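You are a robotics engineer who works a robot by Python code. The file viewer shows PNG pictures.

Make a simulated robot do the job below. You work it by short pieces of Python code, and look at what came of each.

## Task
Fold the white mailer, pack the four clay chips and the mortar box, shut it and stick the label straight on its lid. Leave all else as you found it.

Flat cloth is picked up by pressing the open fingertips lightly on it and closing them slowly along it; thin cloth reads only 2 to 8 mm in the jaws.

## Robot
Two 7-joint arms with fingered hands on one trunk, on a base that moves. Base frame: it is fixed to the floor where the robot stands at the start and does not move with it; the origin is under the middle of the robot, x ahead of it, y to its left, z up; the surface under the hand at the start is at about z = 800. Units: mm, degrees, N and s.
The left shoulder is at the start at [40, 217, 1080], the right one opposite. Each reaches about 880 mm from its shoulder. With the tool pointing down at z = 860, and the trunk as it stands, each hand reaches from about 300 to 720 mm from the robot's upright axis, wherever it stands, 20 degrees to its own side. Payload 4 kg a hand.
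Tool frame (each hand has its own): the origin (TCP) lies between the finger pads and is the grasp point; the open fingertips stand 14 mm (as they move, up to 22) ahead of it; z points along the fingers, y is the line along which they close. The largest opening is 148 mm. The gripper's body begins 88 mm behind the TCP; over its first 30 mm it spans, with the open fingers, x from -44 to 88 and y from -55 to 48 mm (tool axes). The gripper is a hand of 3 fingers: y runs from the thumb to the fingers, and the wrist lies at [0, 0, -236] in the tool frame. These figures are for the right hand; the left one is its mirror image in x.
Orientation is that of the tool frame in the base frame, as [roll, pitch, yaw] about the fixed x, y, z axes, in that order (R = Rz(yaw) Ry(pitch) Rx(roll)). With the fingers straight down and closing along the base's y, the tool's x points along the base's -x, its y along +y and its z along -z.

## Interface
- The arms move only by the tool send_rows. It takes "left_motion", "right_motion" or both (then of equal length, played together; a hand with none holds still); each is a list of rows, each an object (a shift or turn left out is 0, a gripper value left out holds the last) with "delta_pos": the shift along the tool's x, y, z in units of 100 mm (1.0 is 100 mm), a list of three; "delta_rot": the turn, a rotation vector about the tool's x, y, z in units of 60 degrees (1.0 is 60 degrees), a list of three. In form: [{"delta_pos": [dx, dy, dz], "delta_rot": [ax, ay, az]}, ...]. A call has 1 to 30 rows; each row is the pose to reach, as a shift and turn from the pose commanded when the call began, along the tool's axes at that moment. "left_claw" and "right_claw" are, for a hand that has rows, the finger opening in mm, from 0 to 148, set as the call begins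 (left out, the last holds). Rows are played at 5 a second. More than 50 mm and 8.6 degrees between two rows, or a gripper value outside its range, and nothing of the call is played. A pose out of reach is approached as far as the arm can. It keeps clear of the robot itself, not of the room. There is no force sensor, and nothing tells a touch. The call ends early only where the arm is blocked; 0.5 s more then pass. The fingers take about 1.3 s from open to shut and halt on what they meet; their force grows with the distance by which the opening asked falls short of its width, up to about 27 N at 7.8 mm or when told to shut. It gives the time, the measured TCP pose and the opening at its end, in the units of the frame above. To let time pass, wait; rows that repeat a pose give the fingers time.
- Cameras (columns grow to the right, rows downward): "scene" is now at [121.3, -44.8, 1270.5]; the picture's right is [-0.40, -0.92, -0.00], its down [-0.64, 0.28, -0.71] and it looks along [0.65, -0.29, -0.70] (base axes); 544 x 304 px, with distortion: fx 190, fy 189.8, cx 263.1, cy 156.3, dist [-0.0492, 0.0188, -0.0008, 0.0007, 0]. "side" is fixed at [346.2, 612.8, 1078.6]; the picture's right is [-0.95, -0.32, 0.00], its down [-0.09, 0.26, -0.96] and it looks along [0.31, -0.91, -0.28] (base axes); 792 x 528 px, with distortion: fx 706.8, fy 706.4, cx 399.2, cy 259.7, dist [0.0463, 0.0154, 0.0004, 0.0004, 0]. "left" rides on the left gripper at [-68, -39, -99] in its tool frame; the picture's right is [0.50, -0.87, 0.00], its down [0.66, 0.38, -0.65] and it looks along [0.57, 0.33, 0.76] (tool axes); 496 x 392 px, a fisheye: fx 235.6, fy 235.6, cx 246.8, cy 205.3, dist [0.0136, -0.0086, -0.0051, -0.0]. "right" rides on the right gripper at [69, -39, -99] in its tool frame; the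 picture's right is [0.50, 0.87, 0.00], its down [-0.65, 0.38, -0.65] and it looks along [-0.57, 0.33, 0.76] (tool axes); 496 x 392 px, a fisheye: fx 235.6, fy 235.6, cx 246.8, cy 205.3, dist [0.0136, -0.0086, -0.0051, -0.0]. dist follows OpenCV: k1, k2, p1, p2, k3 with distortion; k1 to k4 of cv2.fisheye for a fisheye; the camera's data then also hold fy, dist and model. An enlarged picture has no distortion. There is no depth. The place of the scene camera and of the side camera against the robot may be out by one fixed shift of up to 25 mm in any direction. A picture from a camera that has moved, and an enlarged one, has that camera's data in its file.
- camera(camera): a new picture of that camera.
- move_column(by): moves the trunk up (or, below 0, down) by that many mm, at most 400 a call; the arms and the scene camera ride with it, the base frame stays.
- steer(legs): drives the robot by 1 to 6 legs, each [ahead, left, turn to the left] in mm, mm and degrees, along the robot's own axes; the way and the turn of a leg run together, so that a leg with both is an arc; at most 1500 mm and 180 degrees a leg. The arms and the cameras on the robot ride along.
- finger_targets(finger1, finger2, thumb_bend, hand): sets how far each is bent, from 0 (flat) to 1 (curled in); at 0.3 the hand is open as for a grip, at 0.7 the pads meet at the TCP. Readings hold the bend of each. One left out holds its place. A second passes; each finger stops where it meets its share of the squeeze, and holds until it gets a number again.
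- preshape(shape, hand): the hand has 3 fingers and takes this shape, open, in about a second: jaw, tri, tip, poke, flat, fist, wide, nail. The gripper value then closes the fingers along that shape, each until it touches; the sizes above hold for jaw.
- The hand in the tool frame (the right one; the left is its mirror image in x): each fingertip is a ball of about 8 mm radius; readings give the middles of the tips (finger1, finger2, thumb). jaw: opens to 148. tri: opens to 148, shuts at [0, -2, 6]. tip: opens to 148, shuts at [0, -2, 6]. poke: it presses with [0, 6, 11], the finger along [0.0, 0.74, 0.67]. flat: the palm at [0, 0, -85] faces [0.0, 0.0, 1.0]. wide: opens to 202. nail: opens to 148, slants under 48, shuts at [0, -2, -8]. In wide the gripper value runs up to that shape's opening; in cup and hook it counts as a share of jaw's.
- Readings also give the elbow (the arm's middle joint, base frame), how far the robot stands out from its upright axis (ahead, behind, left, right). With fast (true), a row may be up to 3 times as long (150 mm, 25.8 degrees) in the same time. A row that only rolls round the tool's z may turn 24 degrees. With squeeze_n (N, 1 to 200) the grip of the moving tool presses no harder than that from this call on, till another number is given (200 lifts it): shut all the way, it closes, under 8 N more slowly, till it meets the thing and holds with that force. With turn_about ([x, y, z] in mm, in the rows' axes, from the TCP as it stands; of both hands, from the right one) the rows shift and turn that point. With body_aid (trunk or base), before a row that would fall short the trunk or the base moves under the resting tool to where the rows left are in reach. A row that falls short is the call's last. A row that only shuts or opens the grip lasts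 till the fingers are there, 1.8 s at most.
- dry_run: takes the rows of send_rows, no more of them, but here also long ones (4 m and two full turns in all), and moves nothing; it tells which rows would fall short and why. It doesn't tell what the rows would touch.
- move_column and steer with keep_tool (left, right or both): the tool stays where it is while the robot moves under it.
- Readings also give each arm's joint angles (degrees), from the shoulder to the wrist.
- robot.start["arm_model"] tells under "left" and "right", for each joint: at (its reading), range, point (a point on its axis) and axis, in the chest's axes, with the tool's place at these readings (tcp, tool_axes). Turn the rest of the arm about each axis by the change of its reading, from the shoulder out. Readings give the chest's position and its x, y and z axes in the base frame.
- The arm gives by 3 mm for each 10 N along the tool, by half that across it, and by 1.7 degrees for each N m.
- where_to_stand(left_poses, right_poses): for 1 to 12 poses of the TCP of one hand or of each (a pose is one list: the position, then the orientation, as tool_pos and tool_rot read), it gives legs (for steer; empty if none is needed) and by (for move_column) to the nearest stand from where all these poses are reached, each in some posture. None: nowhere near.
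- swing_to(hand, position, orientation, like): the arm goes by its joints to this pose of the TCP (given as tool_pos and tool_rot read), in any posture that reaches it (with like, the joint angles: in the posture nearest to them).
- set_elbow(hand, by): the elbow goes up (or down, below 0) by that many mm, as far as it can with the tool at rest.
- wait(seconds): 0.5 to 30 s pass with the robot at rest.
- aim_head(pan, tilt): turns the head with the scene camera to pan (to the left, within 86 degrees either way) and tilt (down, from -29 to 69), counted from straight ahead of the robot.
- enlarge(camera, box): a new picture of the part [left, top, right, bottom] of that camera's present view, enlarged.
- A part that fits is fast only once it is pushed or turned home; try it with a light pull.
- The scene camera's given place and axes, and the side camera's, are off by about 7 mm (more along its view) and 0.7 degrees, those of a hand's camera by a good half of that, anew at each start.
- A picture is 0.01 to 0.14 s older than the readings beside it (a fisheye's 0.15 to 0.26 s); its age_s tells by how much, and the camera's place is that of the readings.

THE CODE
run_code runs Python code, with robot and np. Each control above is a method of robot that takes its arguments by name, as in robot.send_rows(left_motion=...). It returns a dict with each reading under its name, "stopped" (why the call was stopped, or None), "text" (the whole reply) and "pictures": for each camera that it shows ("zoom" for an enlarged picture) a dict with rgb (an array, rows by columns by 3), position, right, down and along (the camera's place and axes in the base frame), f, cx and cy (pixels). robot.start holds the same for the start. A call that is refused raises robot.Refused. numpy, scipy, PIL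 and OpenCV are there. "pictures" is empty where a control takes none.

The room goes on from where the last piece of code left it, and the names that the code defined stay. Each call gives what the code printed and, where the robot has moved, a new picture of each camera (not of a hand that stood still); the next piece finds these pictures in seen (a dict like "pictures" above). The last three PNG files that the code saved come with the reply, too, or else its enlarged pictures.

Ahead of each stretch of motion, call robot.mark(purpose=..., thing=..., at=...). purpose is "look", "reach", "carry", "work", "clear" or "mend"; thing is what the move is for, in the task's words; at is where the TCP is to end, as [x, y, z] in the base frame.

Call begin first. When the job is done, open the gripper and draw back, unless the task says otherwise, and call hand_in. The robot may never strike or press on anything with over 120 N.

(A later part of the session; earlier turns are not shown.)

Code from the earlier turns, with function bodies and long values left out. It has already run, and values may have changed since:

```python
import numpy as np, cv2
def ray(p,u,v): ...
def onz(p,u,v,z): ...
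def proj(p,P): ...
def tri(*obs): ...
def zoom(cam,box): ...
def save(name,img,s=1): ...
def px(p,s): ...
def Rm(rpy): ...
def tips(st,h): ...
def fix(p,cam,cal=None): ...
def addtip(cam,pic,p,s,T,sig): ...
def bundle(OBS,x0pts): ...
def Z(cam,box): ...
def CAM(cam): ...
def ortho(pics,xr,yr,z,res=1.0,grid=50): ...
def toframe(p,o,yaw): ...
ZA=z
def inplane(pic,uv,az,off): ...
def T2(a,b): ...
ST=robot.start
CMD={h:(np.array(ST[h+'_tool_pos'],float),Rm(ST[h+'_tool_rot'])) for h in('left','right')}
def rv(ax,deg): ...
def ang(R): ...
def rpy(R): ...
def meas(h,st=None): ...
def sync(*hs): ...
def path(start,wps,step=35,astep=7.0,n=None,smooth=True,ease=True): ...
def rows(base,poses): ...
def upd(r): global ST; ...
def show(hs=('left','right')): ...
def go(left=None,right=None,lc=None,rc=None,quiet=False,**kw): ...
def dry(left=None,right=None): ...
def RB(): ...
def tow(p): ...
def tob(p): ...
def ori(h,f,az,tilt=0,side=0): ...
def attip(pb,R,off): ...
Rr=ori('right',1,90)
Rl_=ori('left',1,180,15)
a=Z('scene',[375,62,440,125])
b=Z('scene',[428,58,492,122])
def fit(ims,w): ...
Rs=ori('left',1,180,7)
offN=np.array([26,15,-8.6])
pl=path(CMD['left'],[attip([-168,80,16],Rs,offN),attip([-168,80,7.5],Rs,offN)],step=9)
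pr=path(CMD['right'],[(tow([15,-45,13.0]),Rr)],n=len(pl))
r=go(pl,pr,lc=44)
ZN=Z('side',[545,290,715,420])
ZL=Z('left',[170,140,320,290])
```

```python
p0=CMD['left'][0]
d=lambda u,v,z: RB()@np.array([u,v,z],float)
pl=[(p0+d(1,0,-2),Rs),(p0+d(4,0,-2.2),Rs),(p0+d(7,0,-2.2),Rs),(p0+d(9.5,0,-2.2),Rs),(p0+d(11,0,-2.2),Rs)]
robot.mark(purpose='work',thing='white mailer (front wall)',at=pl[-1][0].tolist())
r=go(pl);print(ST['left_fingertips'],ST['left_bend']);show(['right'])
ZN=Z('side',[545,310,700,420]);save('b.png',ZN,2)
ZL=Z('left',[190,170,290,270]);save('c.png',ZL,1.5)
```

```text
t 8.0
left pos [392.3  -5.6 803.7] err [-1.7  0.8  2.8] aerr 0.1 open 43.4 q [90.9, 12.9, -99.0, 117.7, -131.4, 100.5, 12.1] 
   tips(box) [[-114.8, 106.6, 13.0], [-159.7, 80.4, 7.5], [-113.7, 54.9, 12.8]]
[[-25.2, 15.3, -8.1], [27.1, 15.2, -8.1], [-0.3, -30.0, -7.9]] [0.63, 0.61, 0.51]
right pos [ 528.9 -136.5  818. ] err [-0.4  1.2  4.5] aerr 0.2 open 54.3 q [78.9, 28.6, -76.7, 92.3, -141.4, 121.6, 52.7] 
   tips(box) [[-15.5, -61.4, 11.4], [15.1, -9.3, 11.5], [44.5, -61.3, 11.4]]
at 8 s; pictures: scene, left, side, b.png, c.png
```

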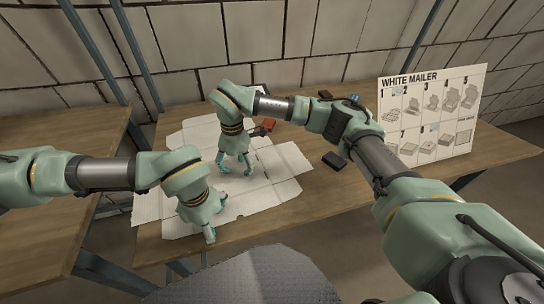

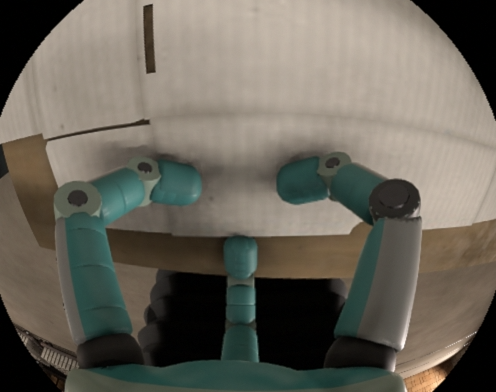

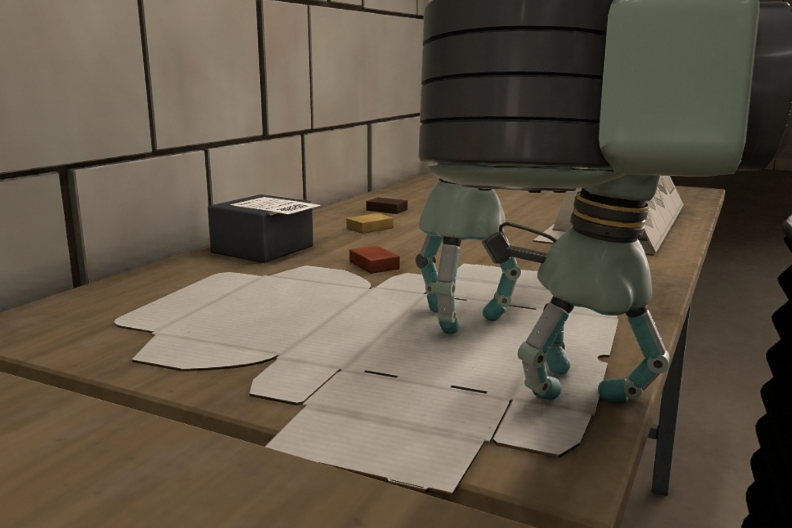

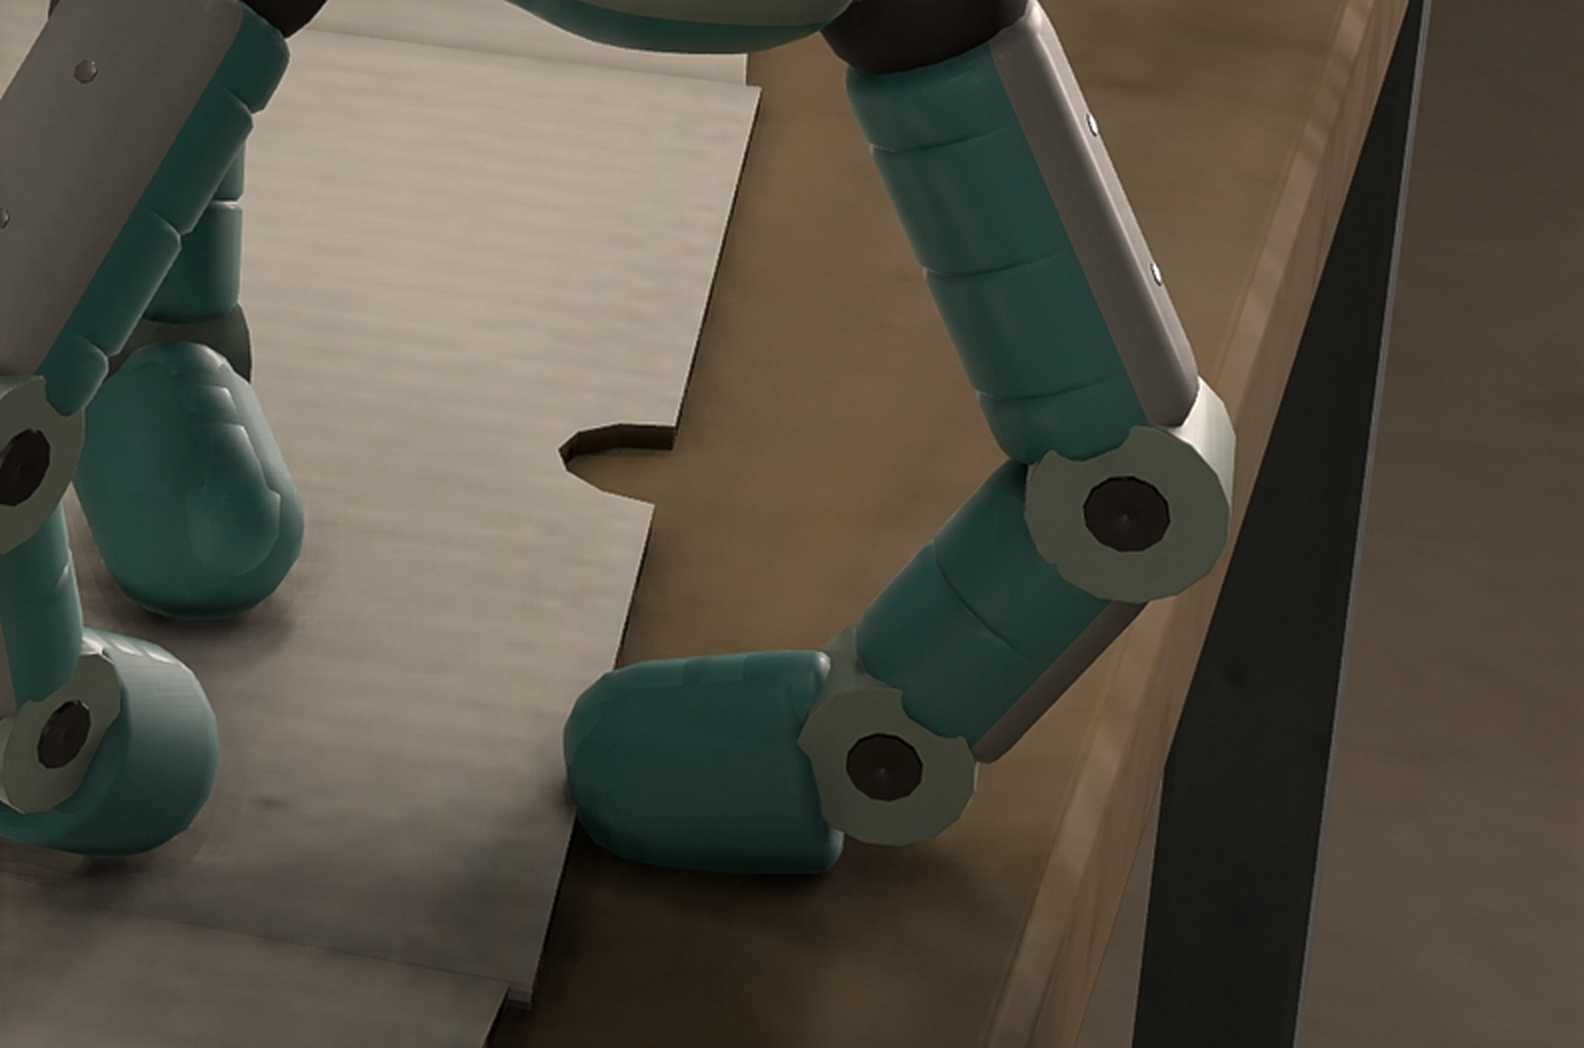

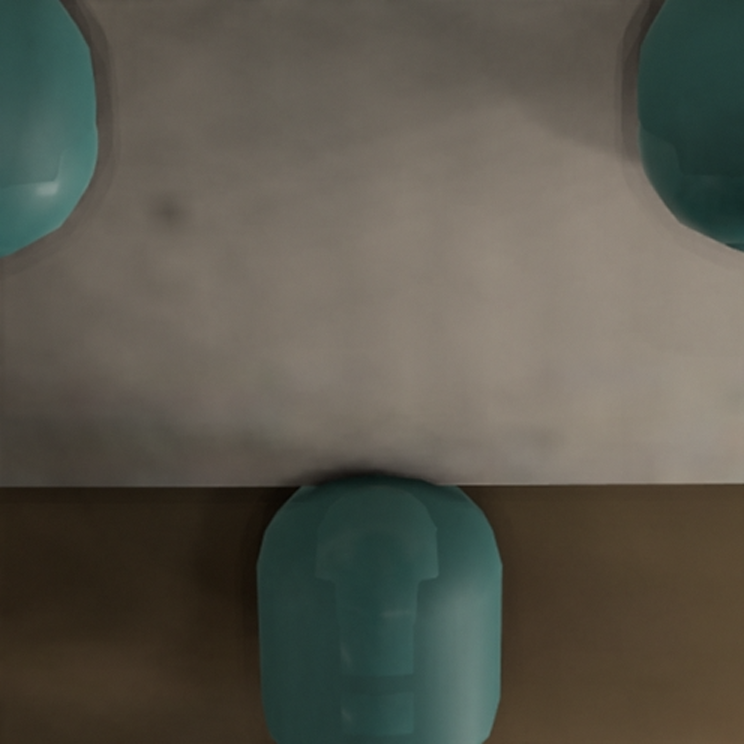

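```python
print(tob(onz(ZN,*px((654,505),2),803.5)),tob(onz(ZN,*px((761,88),2),803.5)))
p1=CMD['left'][0]
def arc(th,r=72.3): return d(r*(1-np.cos(np.radians(th))),0,r*np.sin(np.radians(th)))
pl=[(p1+d(1.0,0,0),Rs)]+[(p1+d(1.5,0,0)+arc(t),Rs) for t in (2,4,7,10,14,18)]
r=go(pl);print(ST['left_fingertips'],ST['left_bend']);show(['right'])
ZN=Z('side',[520,290,700,440]);save('b.png',ZN,2)
```

```text
[-152.9    9.6    3. ] [-152.9 -122.1    3. ]
t 9.9
left pos [397.7  -5.6 824.8] err [-1.3  1.1  1.5] aerr 0.2 open 42.9 q [93.3, 13.1, -97.3, 117.4, -128.8, 101.6, 10.6] 
   tips(box) [[-109.4, 106.8, 34.1], [-153.8, 81.0, 28.7], [-108.3, 55.2, 33.9]]
[[-25.2, 15.3, -8.1], [26.5, 15.2, -8.1], [-0.3, -30.0, -7.9]] [0.63, 0.62, 0.51]
right pos [ 529.2 -136.7  817.8] err [-0.1  1.   4.3] aerr 0.1 open 54.8 q [78.8, 28.7, -76.6, 92.5, -141.4, 121.5, 52.8] 
   tips(box) [[-16.0, -61.1, 11.3], [15.4, -9.5, 11.4], [44.8, -61.5, 11.2]]
at 10 s; pictures: scene, left, side, b.png
```

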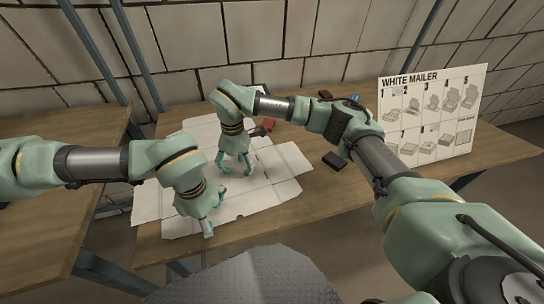

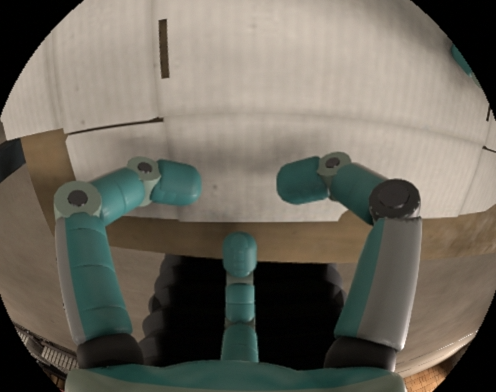

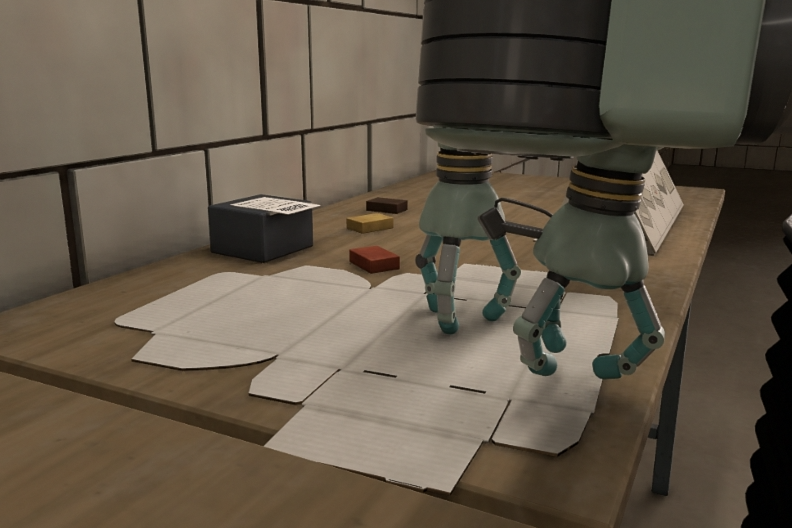

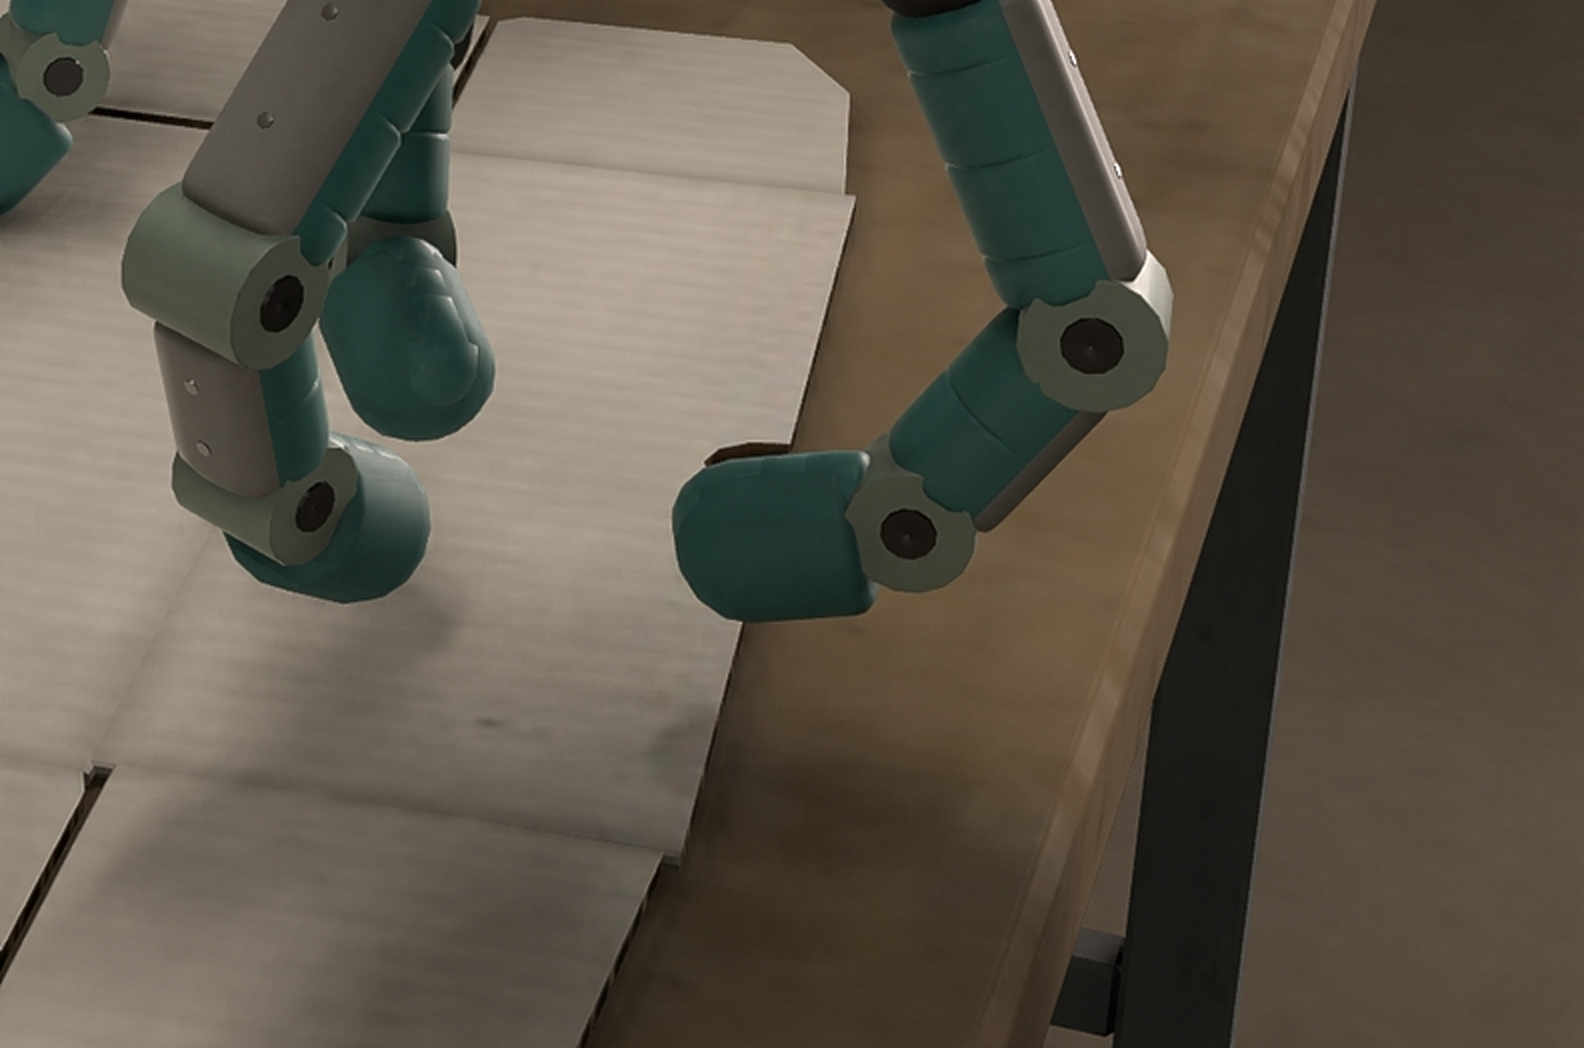

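```python
def Hh(pt,ax,deg):
    R=rv(ax,deg) if abs(deg)>1e-9 else np.eye(3);T=np.eye(4);T[:3,:3]=R;T[:3,3]=np.array(pt)-R@np.array(pt,float);return T
ANG=dict(F=0,B=0,lid=0,tuck=0,**{k+s:0 for k in('eF','eB','o','s','i','d') for s in 'LR'})
HZ=1.5
def panels(A=None):
    A={**ANG,**(A or {})};out={}
    def add(n,T,pts): out[n]=(T,np.array(pts,float))
    I=np.eye(4)
    add('base',I,[(-81,-124.6),(81,-124.6),(81,124.6),(-81,124.6)])
    TF=Hh([-81,0,HZ],[0,1,0],A['F']);add('F',TF,[(-81,-122),(-81,122),(-153.3,122),(-153.3,11),(-143,0),(-153.3,-11),(-153.3,-122)])
    TB=Hh([81,0,HZ],[0,-1,0],A['B']);add('B',TB,[(81,-122),(81,122),(152,122),(152,-122)])
    TL_=TB@Hh([152,0,HZ],[0,-1,0],A['lid']);add('lid',TL_,[(152,-114),(152,114),(309.5,114),(309.5,-114)])
    add('tuck',TL_@Hh([309.5,0,HZ],[0,-1,0],A['tuck']),[(309.5,-108.5),(309.5,108.5),(358,108.5),(371.5,103),(377,90),(377,-90),(371.5,-103),(358,-108.5)])
    for s,g in(('L',1),('R',-1)):
        ax=[g,0,0]
        add('eF'+s,TF@Hh([0,121.3*g,HZ],ax,A['eF'+s]),[(-84,121.3*g),(-84,194*g),(-88,198*g),(-136,198*g),(-148,173*g),(-151.7,121.3*g)])
        add('eB'+s,TB@Hh([0,121.3*g,HZ],ax,A['eB'+s]),[(84,121.3*g),(84,194*g),(88,198*g),(135,198*g),(147,173*g),(150,121.3*g)])
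        To=Hh([0,124.6*g,HZ],ax,A['o'+s]);add('o'+s,To,[(-82,124.6*g),(-82,197*g),(82,197*g),(82,124.6*g)])
        Ts=To@Hh([0,197*g,HZ],ax,A['s'+s]);add('s'+s,Ts,[(-78.5,197*g),(-78.5,203.5*g),(78.5,203.5*g),(78.5,197*g)])
        add('i'+s,Ts@Hh([0,203.5*g,HZ],ax,A['i'+s]),[(-78.5,203.5*g),(-75.5,274.3*g),(75.5,274.3*g),(78.5,203.5*g)])
        add('d'+s,TL_@Hh([0,113.5*g,HZ],ax,A['d'+s]),[(154,113.5*g),(160,130*g),(175,147*g),(200,165*g),(221,177*g),(281,177*g),(303,113.5*g)])
        for k,(a,b) in enumerate(((26,59.5),(-59.5,-26))): add('slot%s%d'%(s,k),I,[(a,116*g),(b,116*g),(b,120.5*g),(a,120.5*g)])
    return out
def bp(n,uv,z=3,A=None,PN=None):
    T=(PN or panels(A))[n][0];uv=np.atleast_2d(np.array(uv,float))
    X=np.c_[uv,np.full(len(uv),z),np.ones(len(uv))]@T.T;return X[:,:3].squeeze()
def overlay(pic,A=None,s=2,names=None,zs=(3,),extra=None):
    im=cv2.resize(pic['rgb'],None,fx=s,fy=s,interpolation=cv2.INTER_CUBIC).copy();PN=panels(A)
    for n,(T,pts) in PN.items():
        if names and n not in names: continue
        for z in zs:
            Q=tow(bp(n,pts,z,PN=PN));Q=np.vstack([np.linspace(Q[i-1],Q[i],8) for i in range(len(Q))])
            if ((Q-pic['position'])@pic['along']).min()<5: continue
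            uv=(proj(pic,Q)+0.5)*s-0.5
            cv2.polylines(im,[np.round(uv*16).astype(np.int32)],True,(255,0,0) if z>1 else (0,90,255),1,cv2.LINE_AA,4)
    for X in (extra if extra is not None else []):
        u=(proj(pic,X)[0]+0.5)*s-0.5;cv2.circle(im,(int(u[0]),int(u[1])),4,(0,255,0),1)
    return im
ZS=Z('side',[100,240,640,510]);save('a.png',overlay(ZS))
ZT=Z('scene',[125,100,325,245]);save('b.png',overlay(ZT,s=2.5))
```

```text
at 10 s; pictures: a.png, b.png
```

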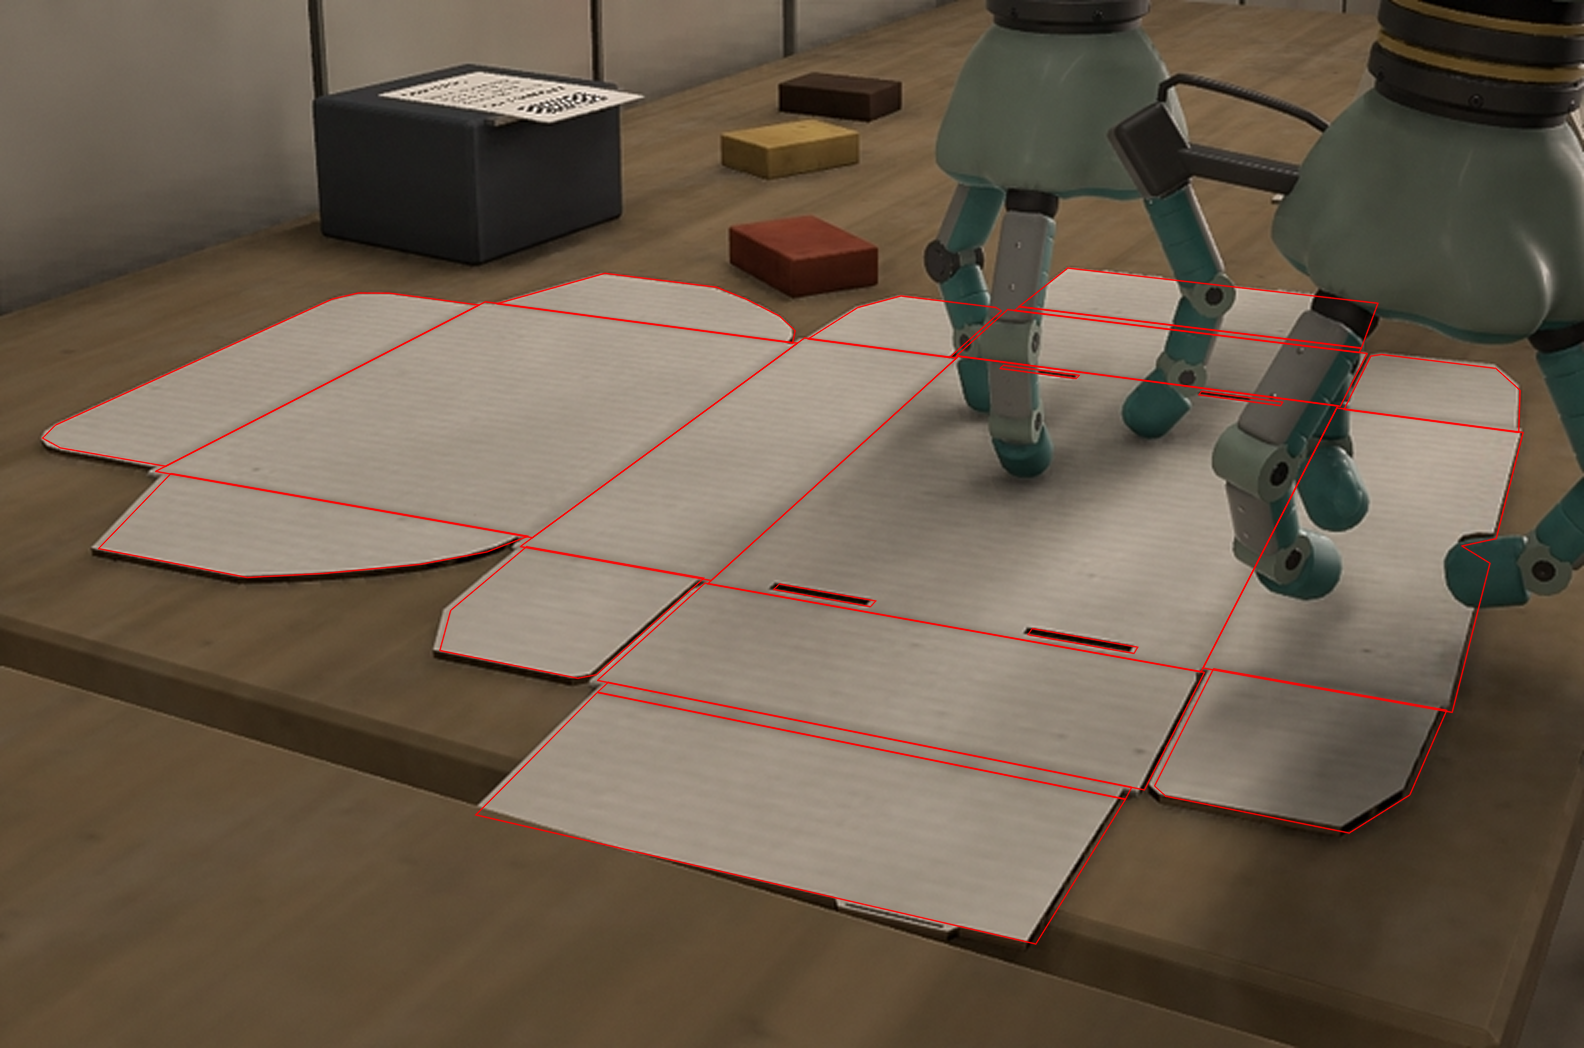

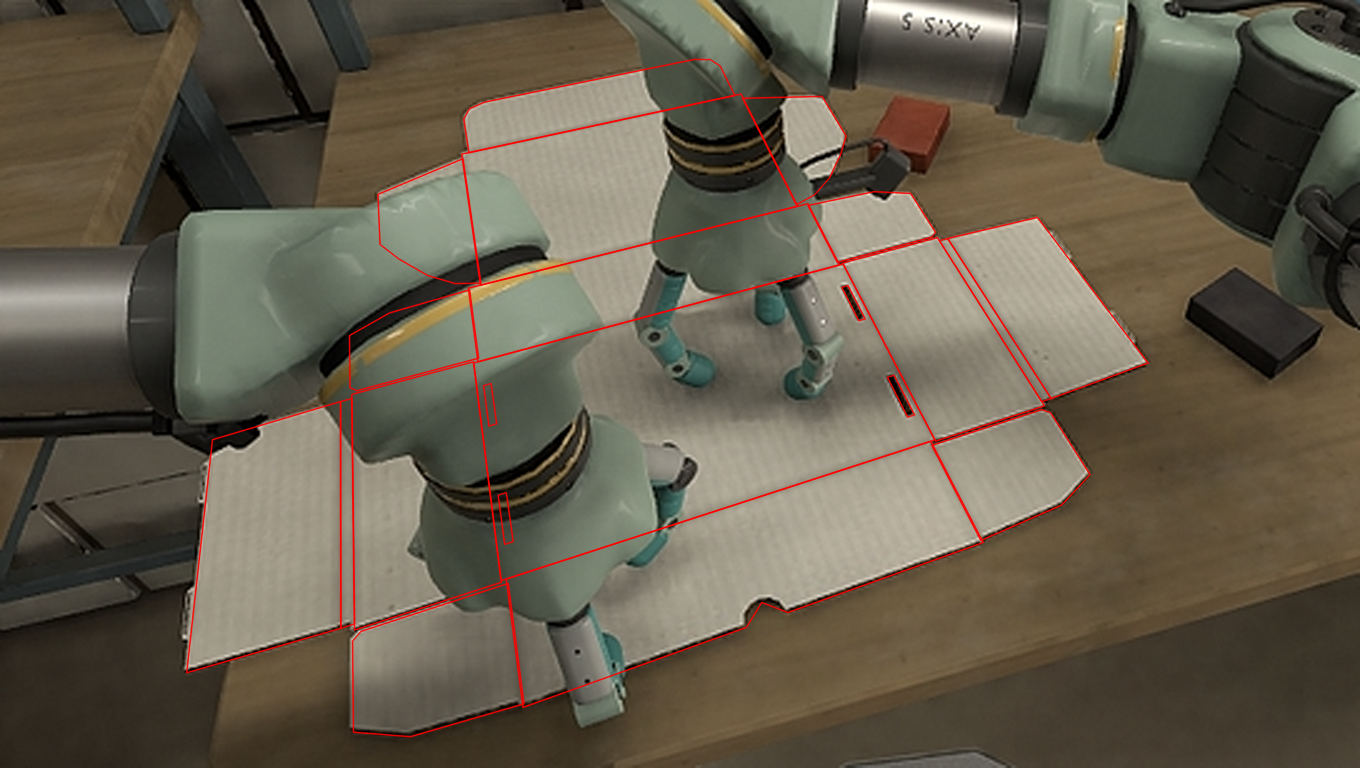

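```python
sync('left');offN=np.array([26.4,15.1,-8.1])
pl=path(CMD['left'],[attip([-166,45,19],Rs,offN),attip([-165,28,8],Rs,offN)],step=20)+[attip([u,28,7.0],Rs,offN) for u in(-162,-159,-156.5,-154.8)]
pr=path(CMD['right'],[(CMD['right'][0]-[0,0,3],CMD['right'][1])],n=3)
robot.mark(purpose='mend',thing='white mailer (front wall edge)',at=pl[-1][0].tolist())
r=go(pl,pr);print(ST['left_fingertips'],ST['right_fingertips'])
ZN=Z('side',[490,280,690,440]);save('b.png',overlay(ZN))
```

```text
t 12.1
left pos [392.7 -59.1 804.1] err [-1.5 -0.7  0.9] aerr 0.1 open 44.1 q [90.3, 4.6, -97.5, 110.1, -131.0, 102.0, 11.9] 
   tips(box) [[-111.9, 53.2, 13.4], [-158.5, 26.6, 6.8], [-110.9, 1.5, 13.2]]
right pos [ 529.2 -136.3  818.1] err [-0.1  1.4  7.6] aerr 0.2 open 54.1 q [79.0, 28.6, -76.6, 92.3, -141.3, 121.5, 52.7] 
   tips(box) [[-14.5, -62.0, 11.9], [15.4, -9.1, 11.8], [44.7, -61.1, 11.5]]
[[-25.2, 15.3, -8.1], [28.8, 15.7, -7.2], [-0.3, -30.0, -7.9]] [[30.6, 16.2, 5.7], [-30.2, 16.7, 5.9], [0.2, -34.7, 6.0]]
at 12 s; pictures: scene, left, side, b.png
```

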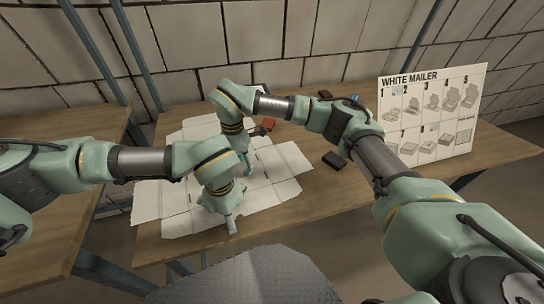

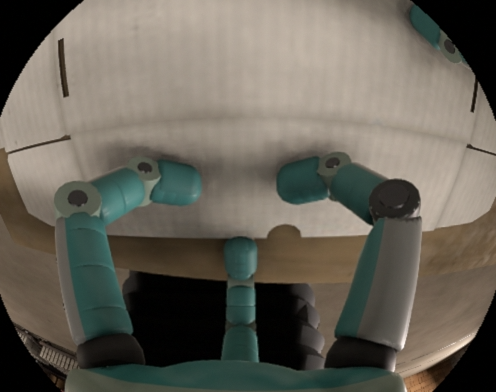

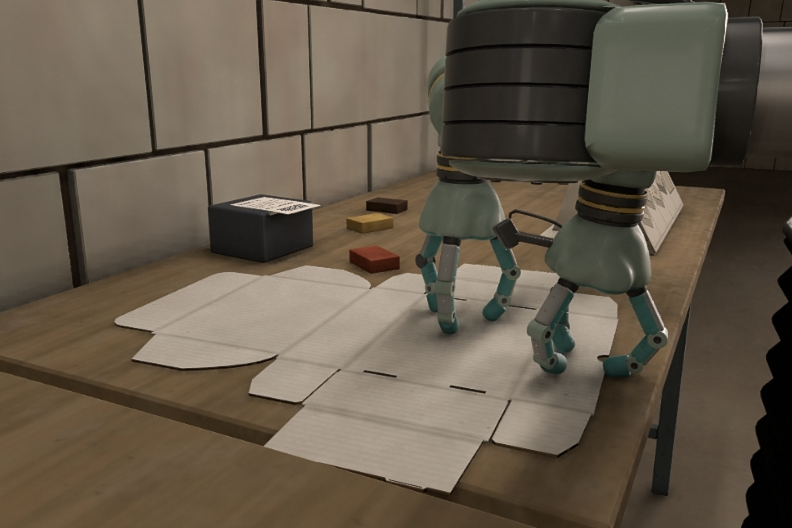

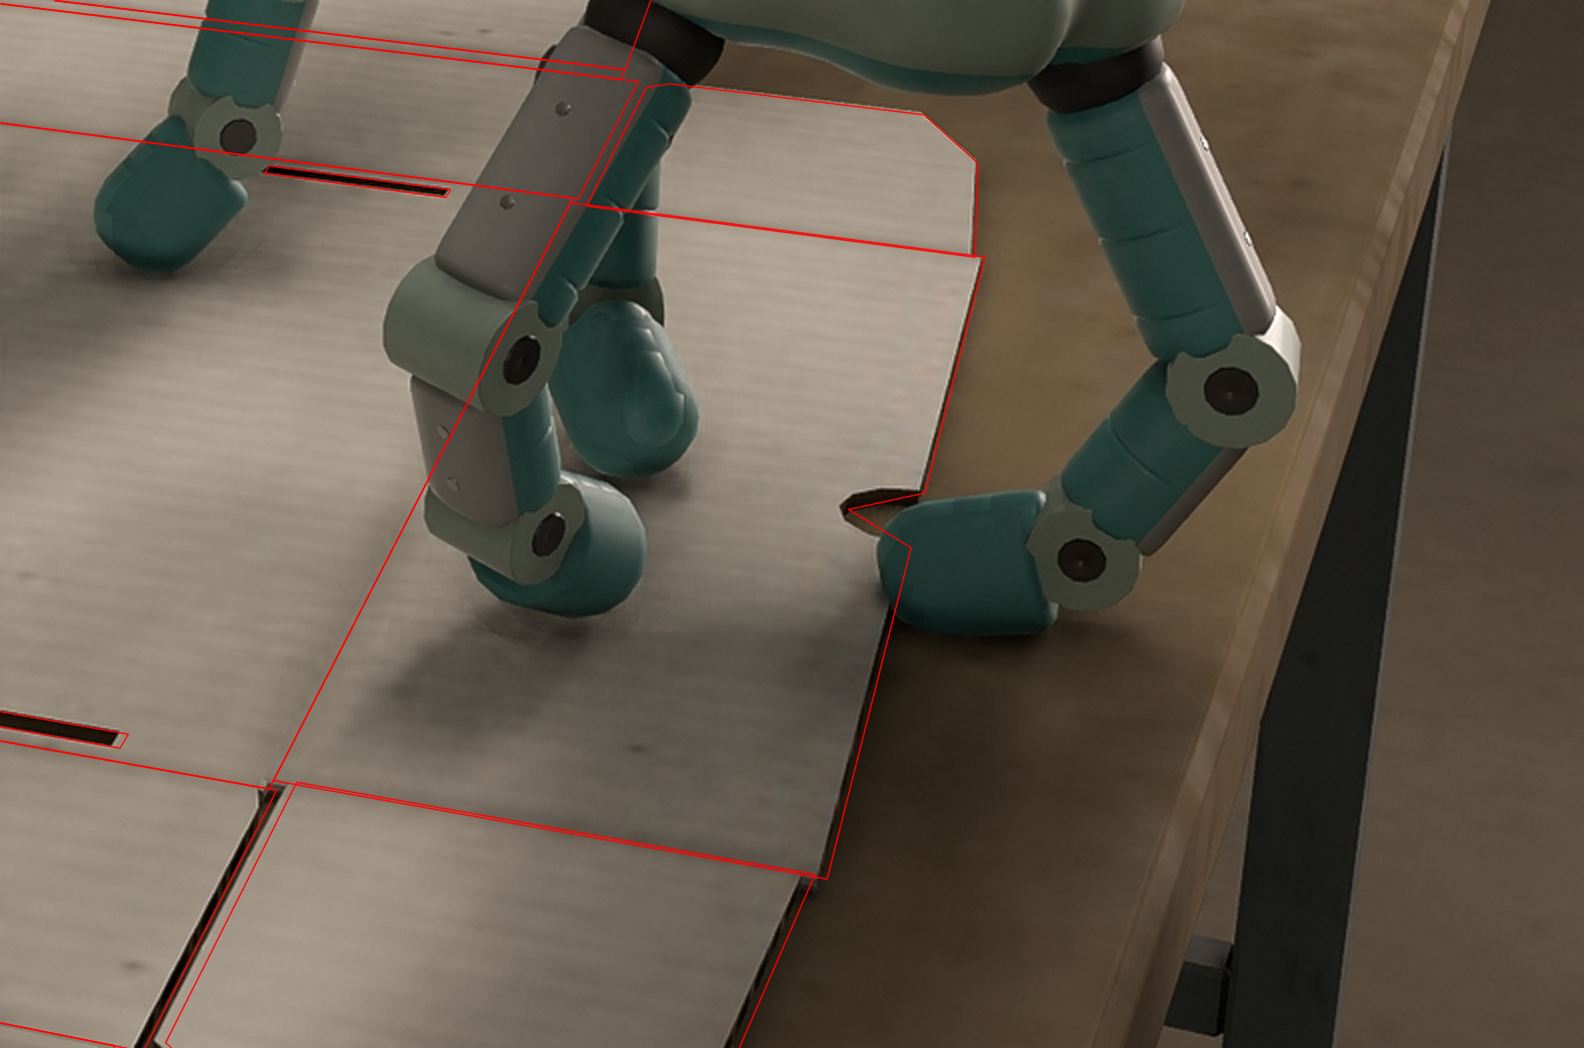

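```python
def ballF(th,pre,r=72.3,v=28):
    t=np.radians(th);e=np.array([-np.cos(t),0,np.sin(t)]);n=np.array([np.sin(t),0,np.cos(t)])
    return np.array([-80.3,v,1.5])+(r-pre)*e+1.5*n+np.array([-6.8,0,4.0])
pl=[attip(ballF(t,4.8),Rs,offN) for t in (1,2.5,4.5,7,10,13,16,20,24,28)]
robot.mark(purpose='work',thing='white mailer (front wall)',at=pl[-1][0].tolist())
r=go(pl);print(ST['left_fingertips'])
ZN=Z('side',[470,260,690,460]);save('b.png',overlay(ZN,{'F':28}))
```

```text
t 14.7
left pos [403.2 -58.9 834.9] err [ 0.2 -0.1  0.2] aerr 0.3 open 43.1 q [93.7, 4.9, -95.3, 108.7, -127.6, 103.3, 9.2] 
   tips(box) [[-101.5, 53.8, 44.3], [-145.2, 28.1, 39.6], [-100.5, 2.2, 44.1]]
[[-25.2, 15.3, -8.1], [25.7, 14.9, -9.0], [-0.3, -30.0, -7.9]]
at 15 s; pictures: scene, left, side, b.png
```

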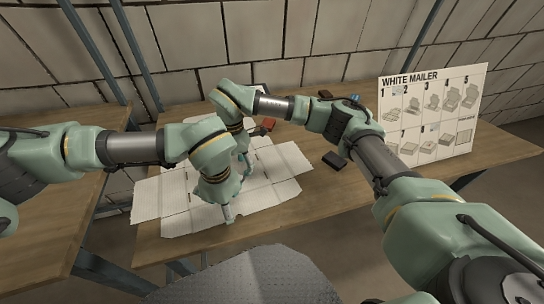

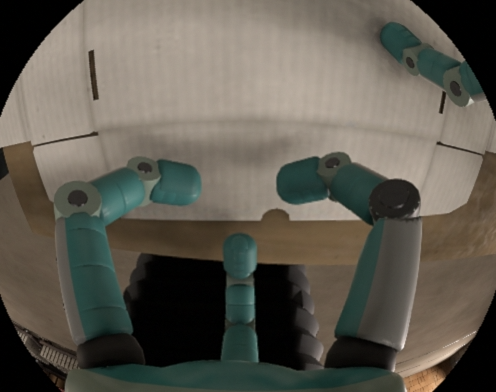

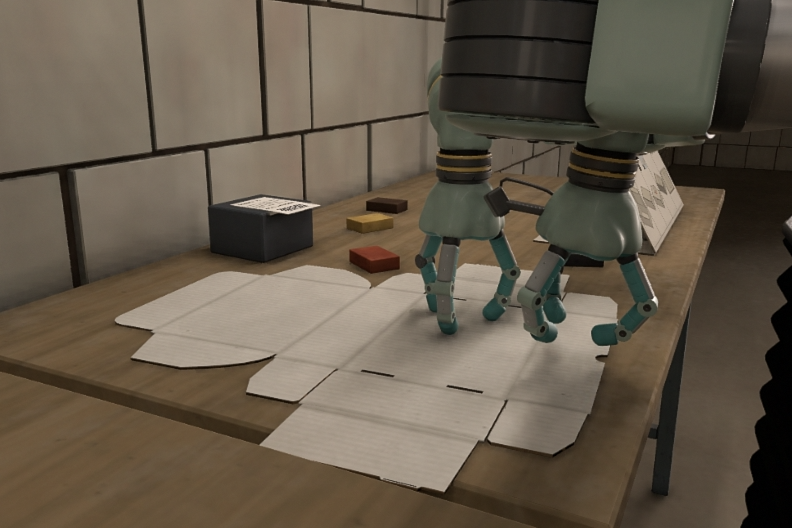

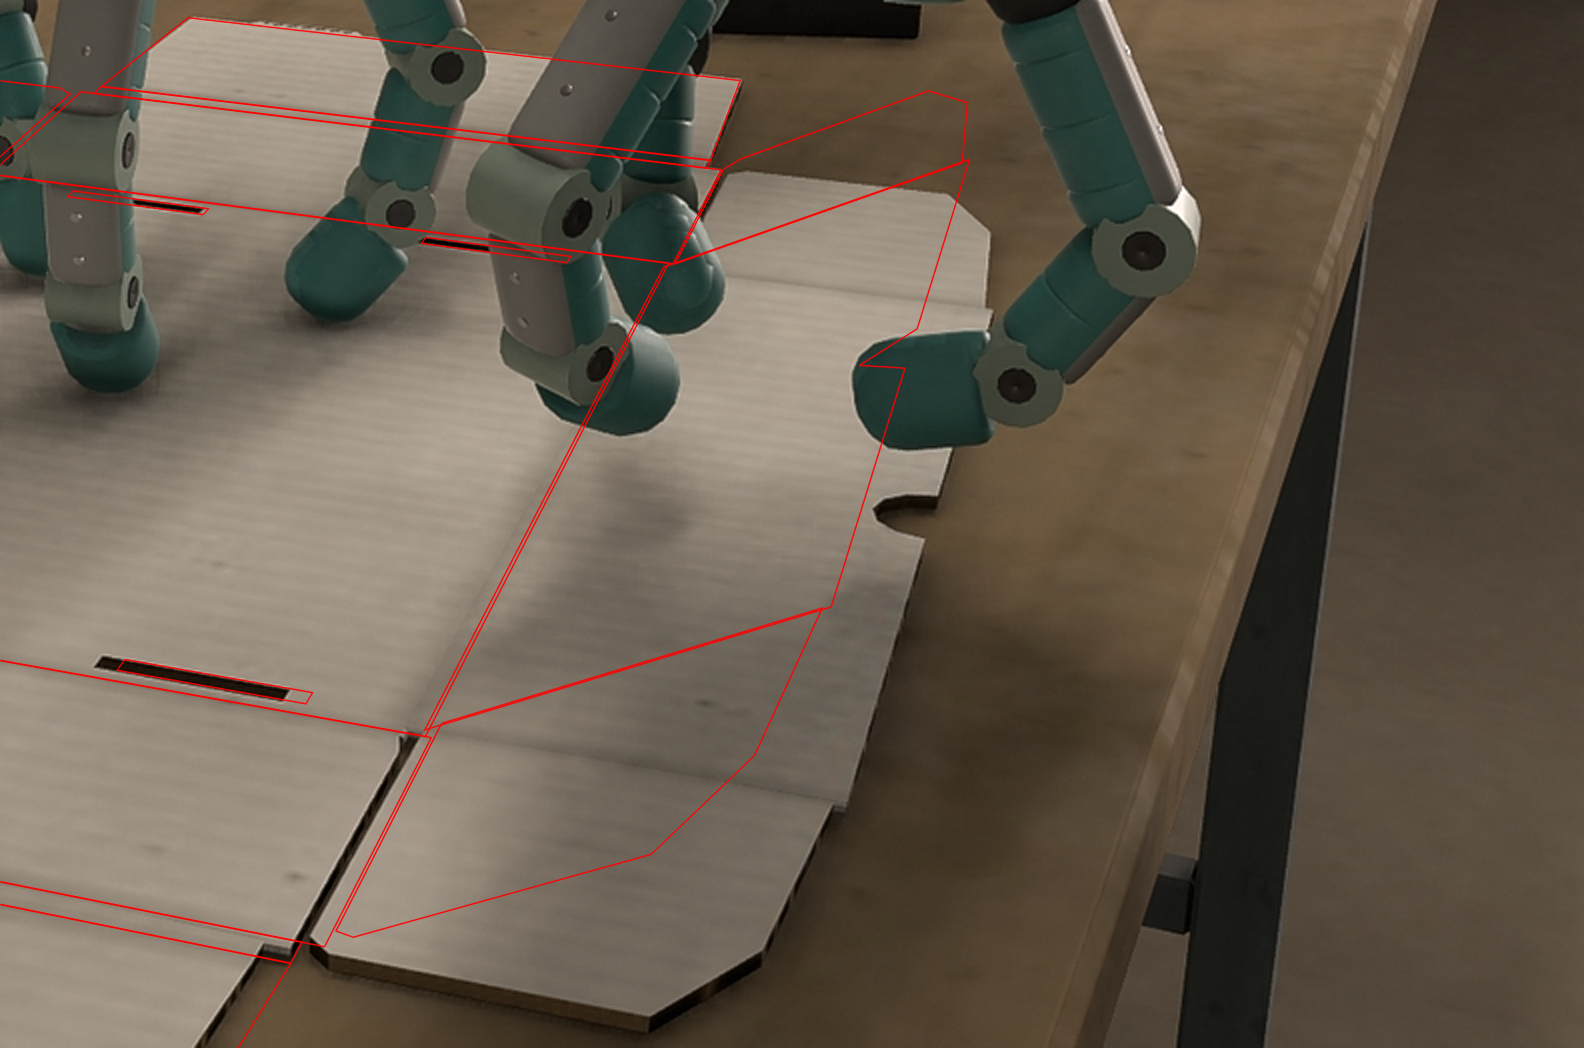

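```python
sc=CAM('scene');lf=CAM('left');sd=CAM('side')
a=Z('scene',[120,225,360,304]);save('a.png',a,2.5);ZP=a
b=Z('left',[90,230,400,392]);save('b.png',b,2)
print(b['position'],b['f'],b['cx'],b['cy'])
for z in (880,920,950,980):
    print(z,[onz(ZA,*px(p,2.5),z)[:2] for p in [(400,765),(515,672),(950,476),(985,455),(1092,445),(1215,505),(1330,668)]])
for nm,u,v,z,q in [('x',0,0,0,0)]: pass
for x in (330,320,310,300,290,280):
    print(x,end=' ');R=ori('left',1,180,0);dry([ (np.array([x+30,85,850.]),R),(np.array([x+30,85,790.]),R)])
```

```text
[471.1 -67.  941.2] 232.4 252.4 85.3
880 [array([243.3, 145.8]), array([256.2, 106.7]), array([254.3, -73.2]), array([256.2, -91. ]), array([ 240.3, -137.5]), array([ 196. , -174.9]), array([ 128.7, -183.2])]
920 [array([231.5, 126.2]), array([243.1,  91.1]), array([241.4, -70.7]), array([243.1, -86.7]), array([ 228.8, -128.6]), array([ 189. , -162.2]), array([ 128.4, -169.6])]
950 [array([222.6, 111.5]), array([233.2,  79.3]), array([231.7, -68.9]), array([233.3, -83.5]), array([ 220.2, -121.9]), array([ 183.7, -152.7]), array([ 128.2, -159.5])]
980 [array([213.8,  96.9]), array([223.4,  67.6]), array([222.1, -67. ]), array([223.5, -80.3]), array([ 211.6, -115.2]), array([ 178.4, -143.2]), array([ 128. , -149.3])]
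330 every row is in reach
left fingertips at the last pose, as now bent (base frame): [[375.0, 109.0, 798.0], [330.0, 86.0, 799.0], [374.0, 58.0, 798.0]]
320 every row is in reach
left fingertips at the last pose, as now bent (base frame): [[366.0, 109.0, 798.0], [320.0, 86.0, 798.0], [364.0, 58.0, 798.0]]
310 every row is in reach
left fingertips at the last pose, as now bent (base frame): [[356.0, 109.0, 797.0], [310.0, 86.0, 798.0], [354.0, 58.0, 798.0]]
300 every row is in reach
left fingertips at the last pose, as now bent (base frame): [[346.0, 109.0, 797.0], [300.0, 86.0, 798.0], [344.0, 58.0, 798.0]]
290 every row is in reach
left fingertips at the last pose, as now bent (base frame): [[336.0, 109.0, 797.0], [290.0, 86.0, 798.0], [334.0, 58.0, 798.0]]
280 every row is in reach
left fingertips at the last pose, as now bent (base frame): [[326.0, 109.0, 797.0], [280.0, 86.0, 798.0], [324.0, 58.0, 798.0]]
at 15 s; pictures: scene, side, a.png, b.png
```

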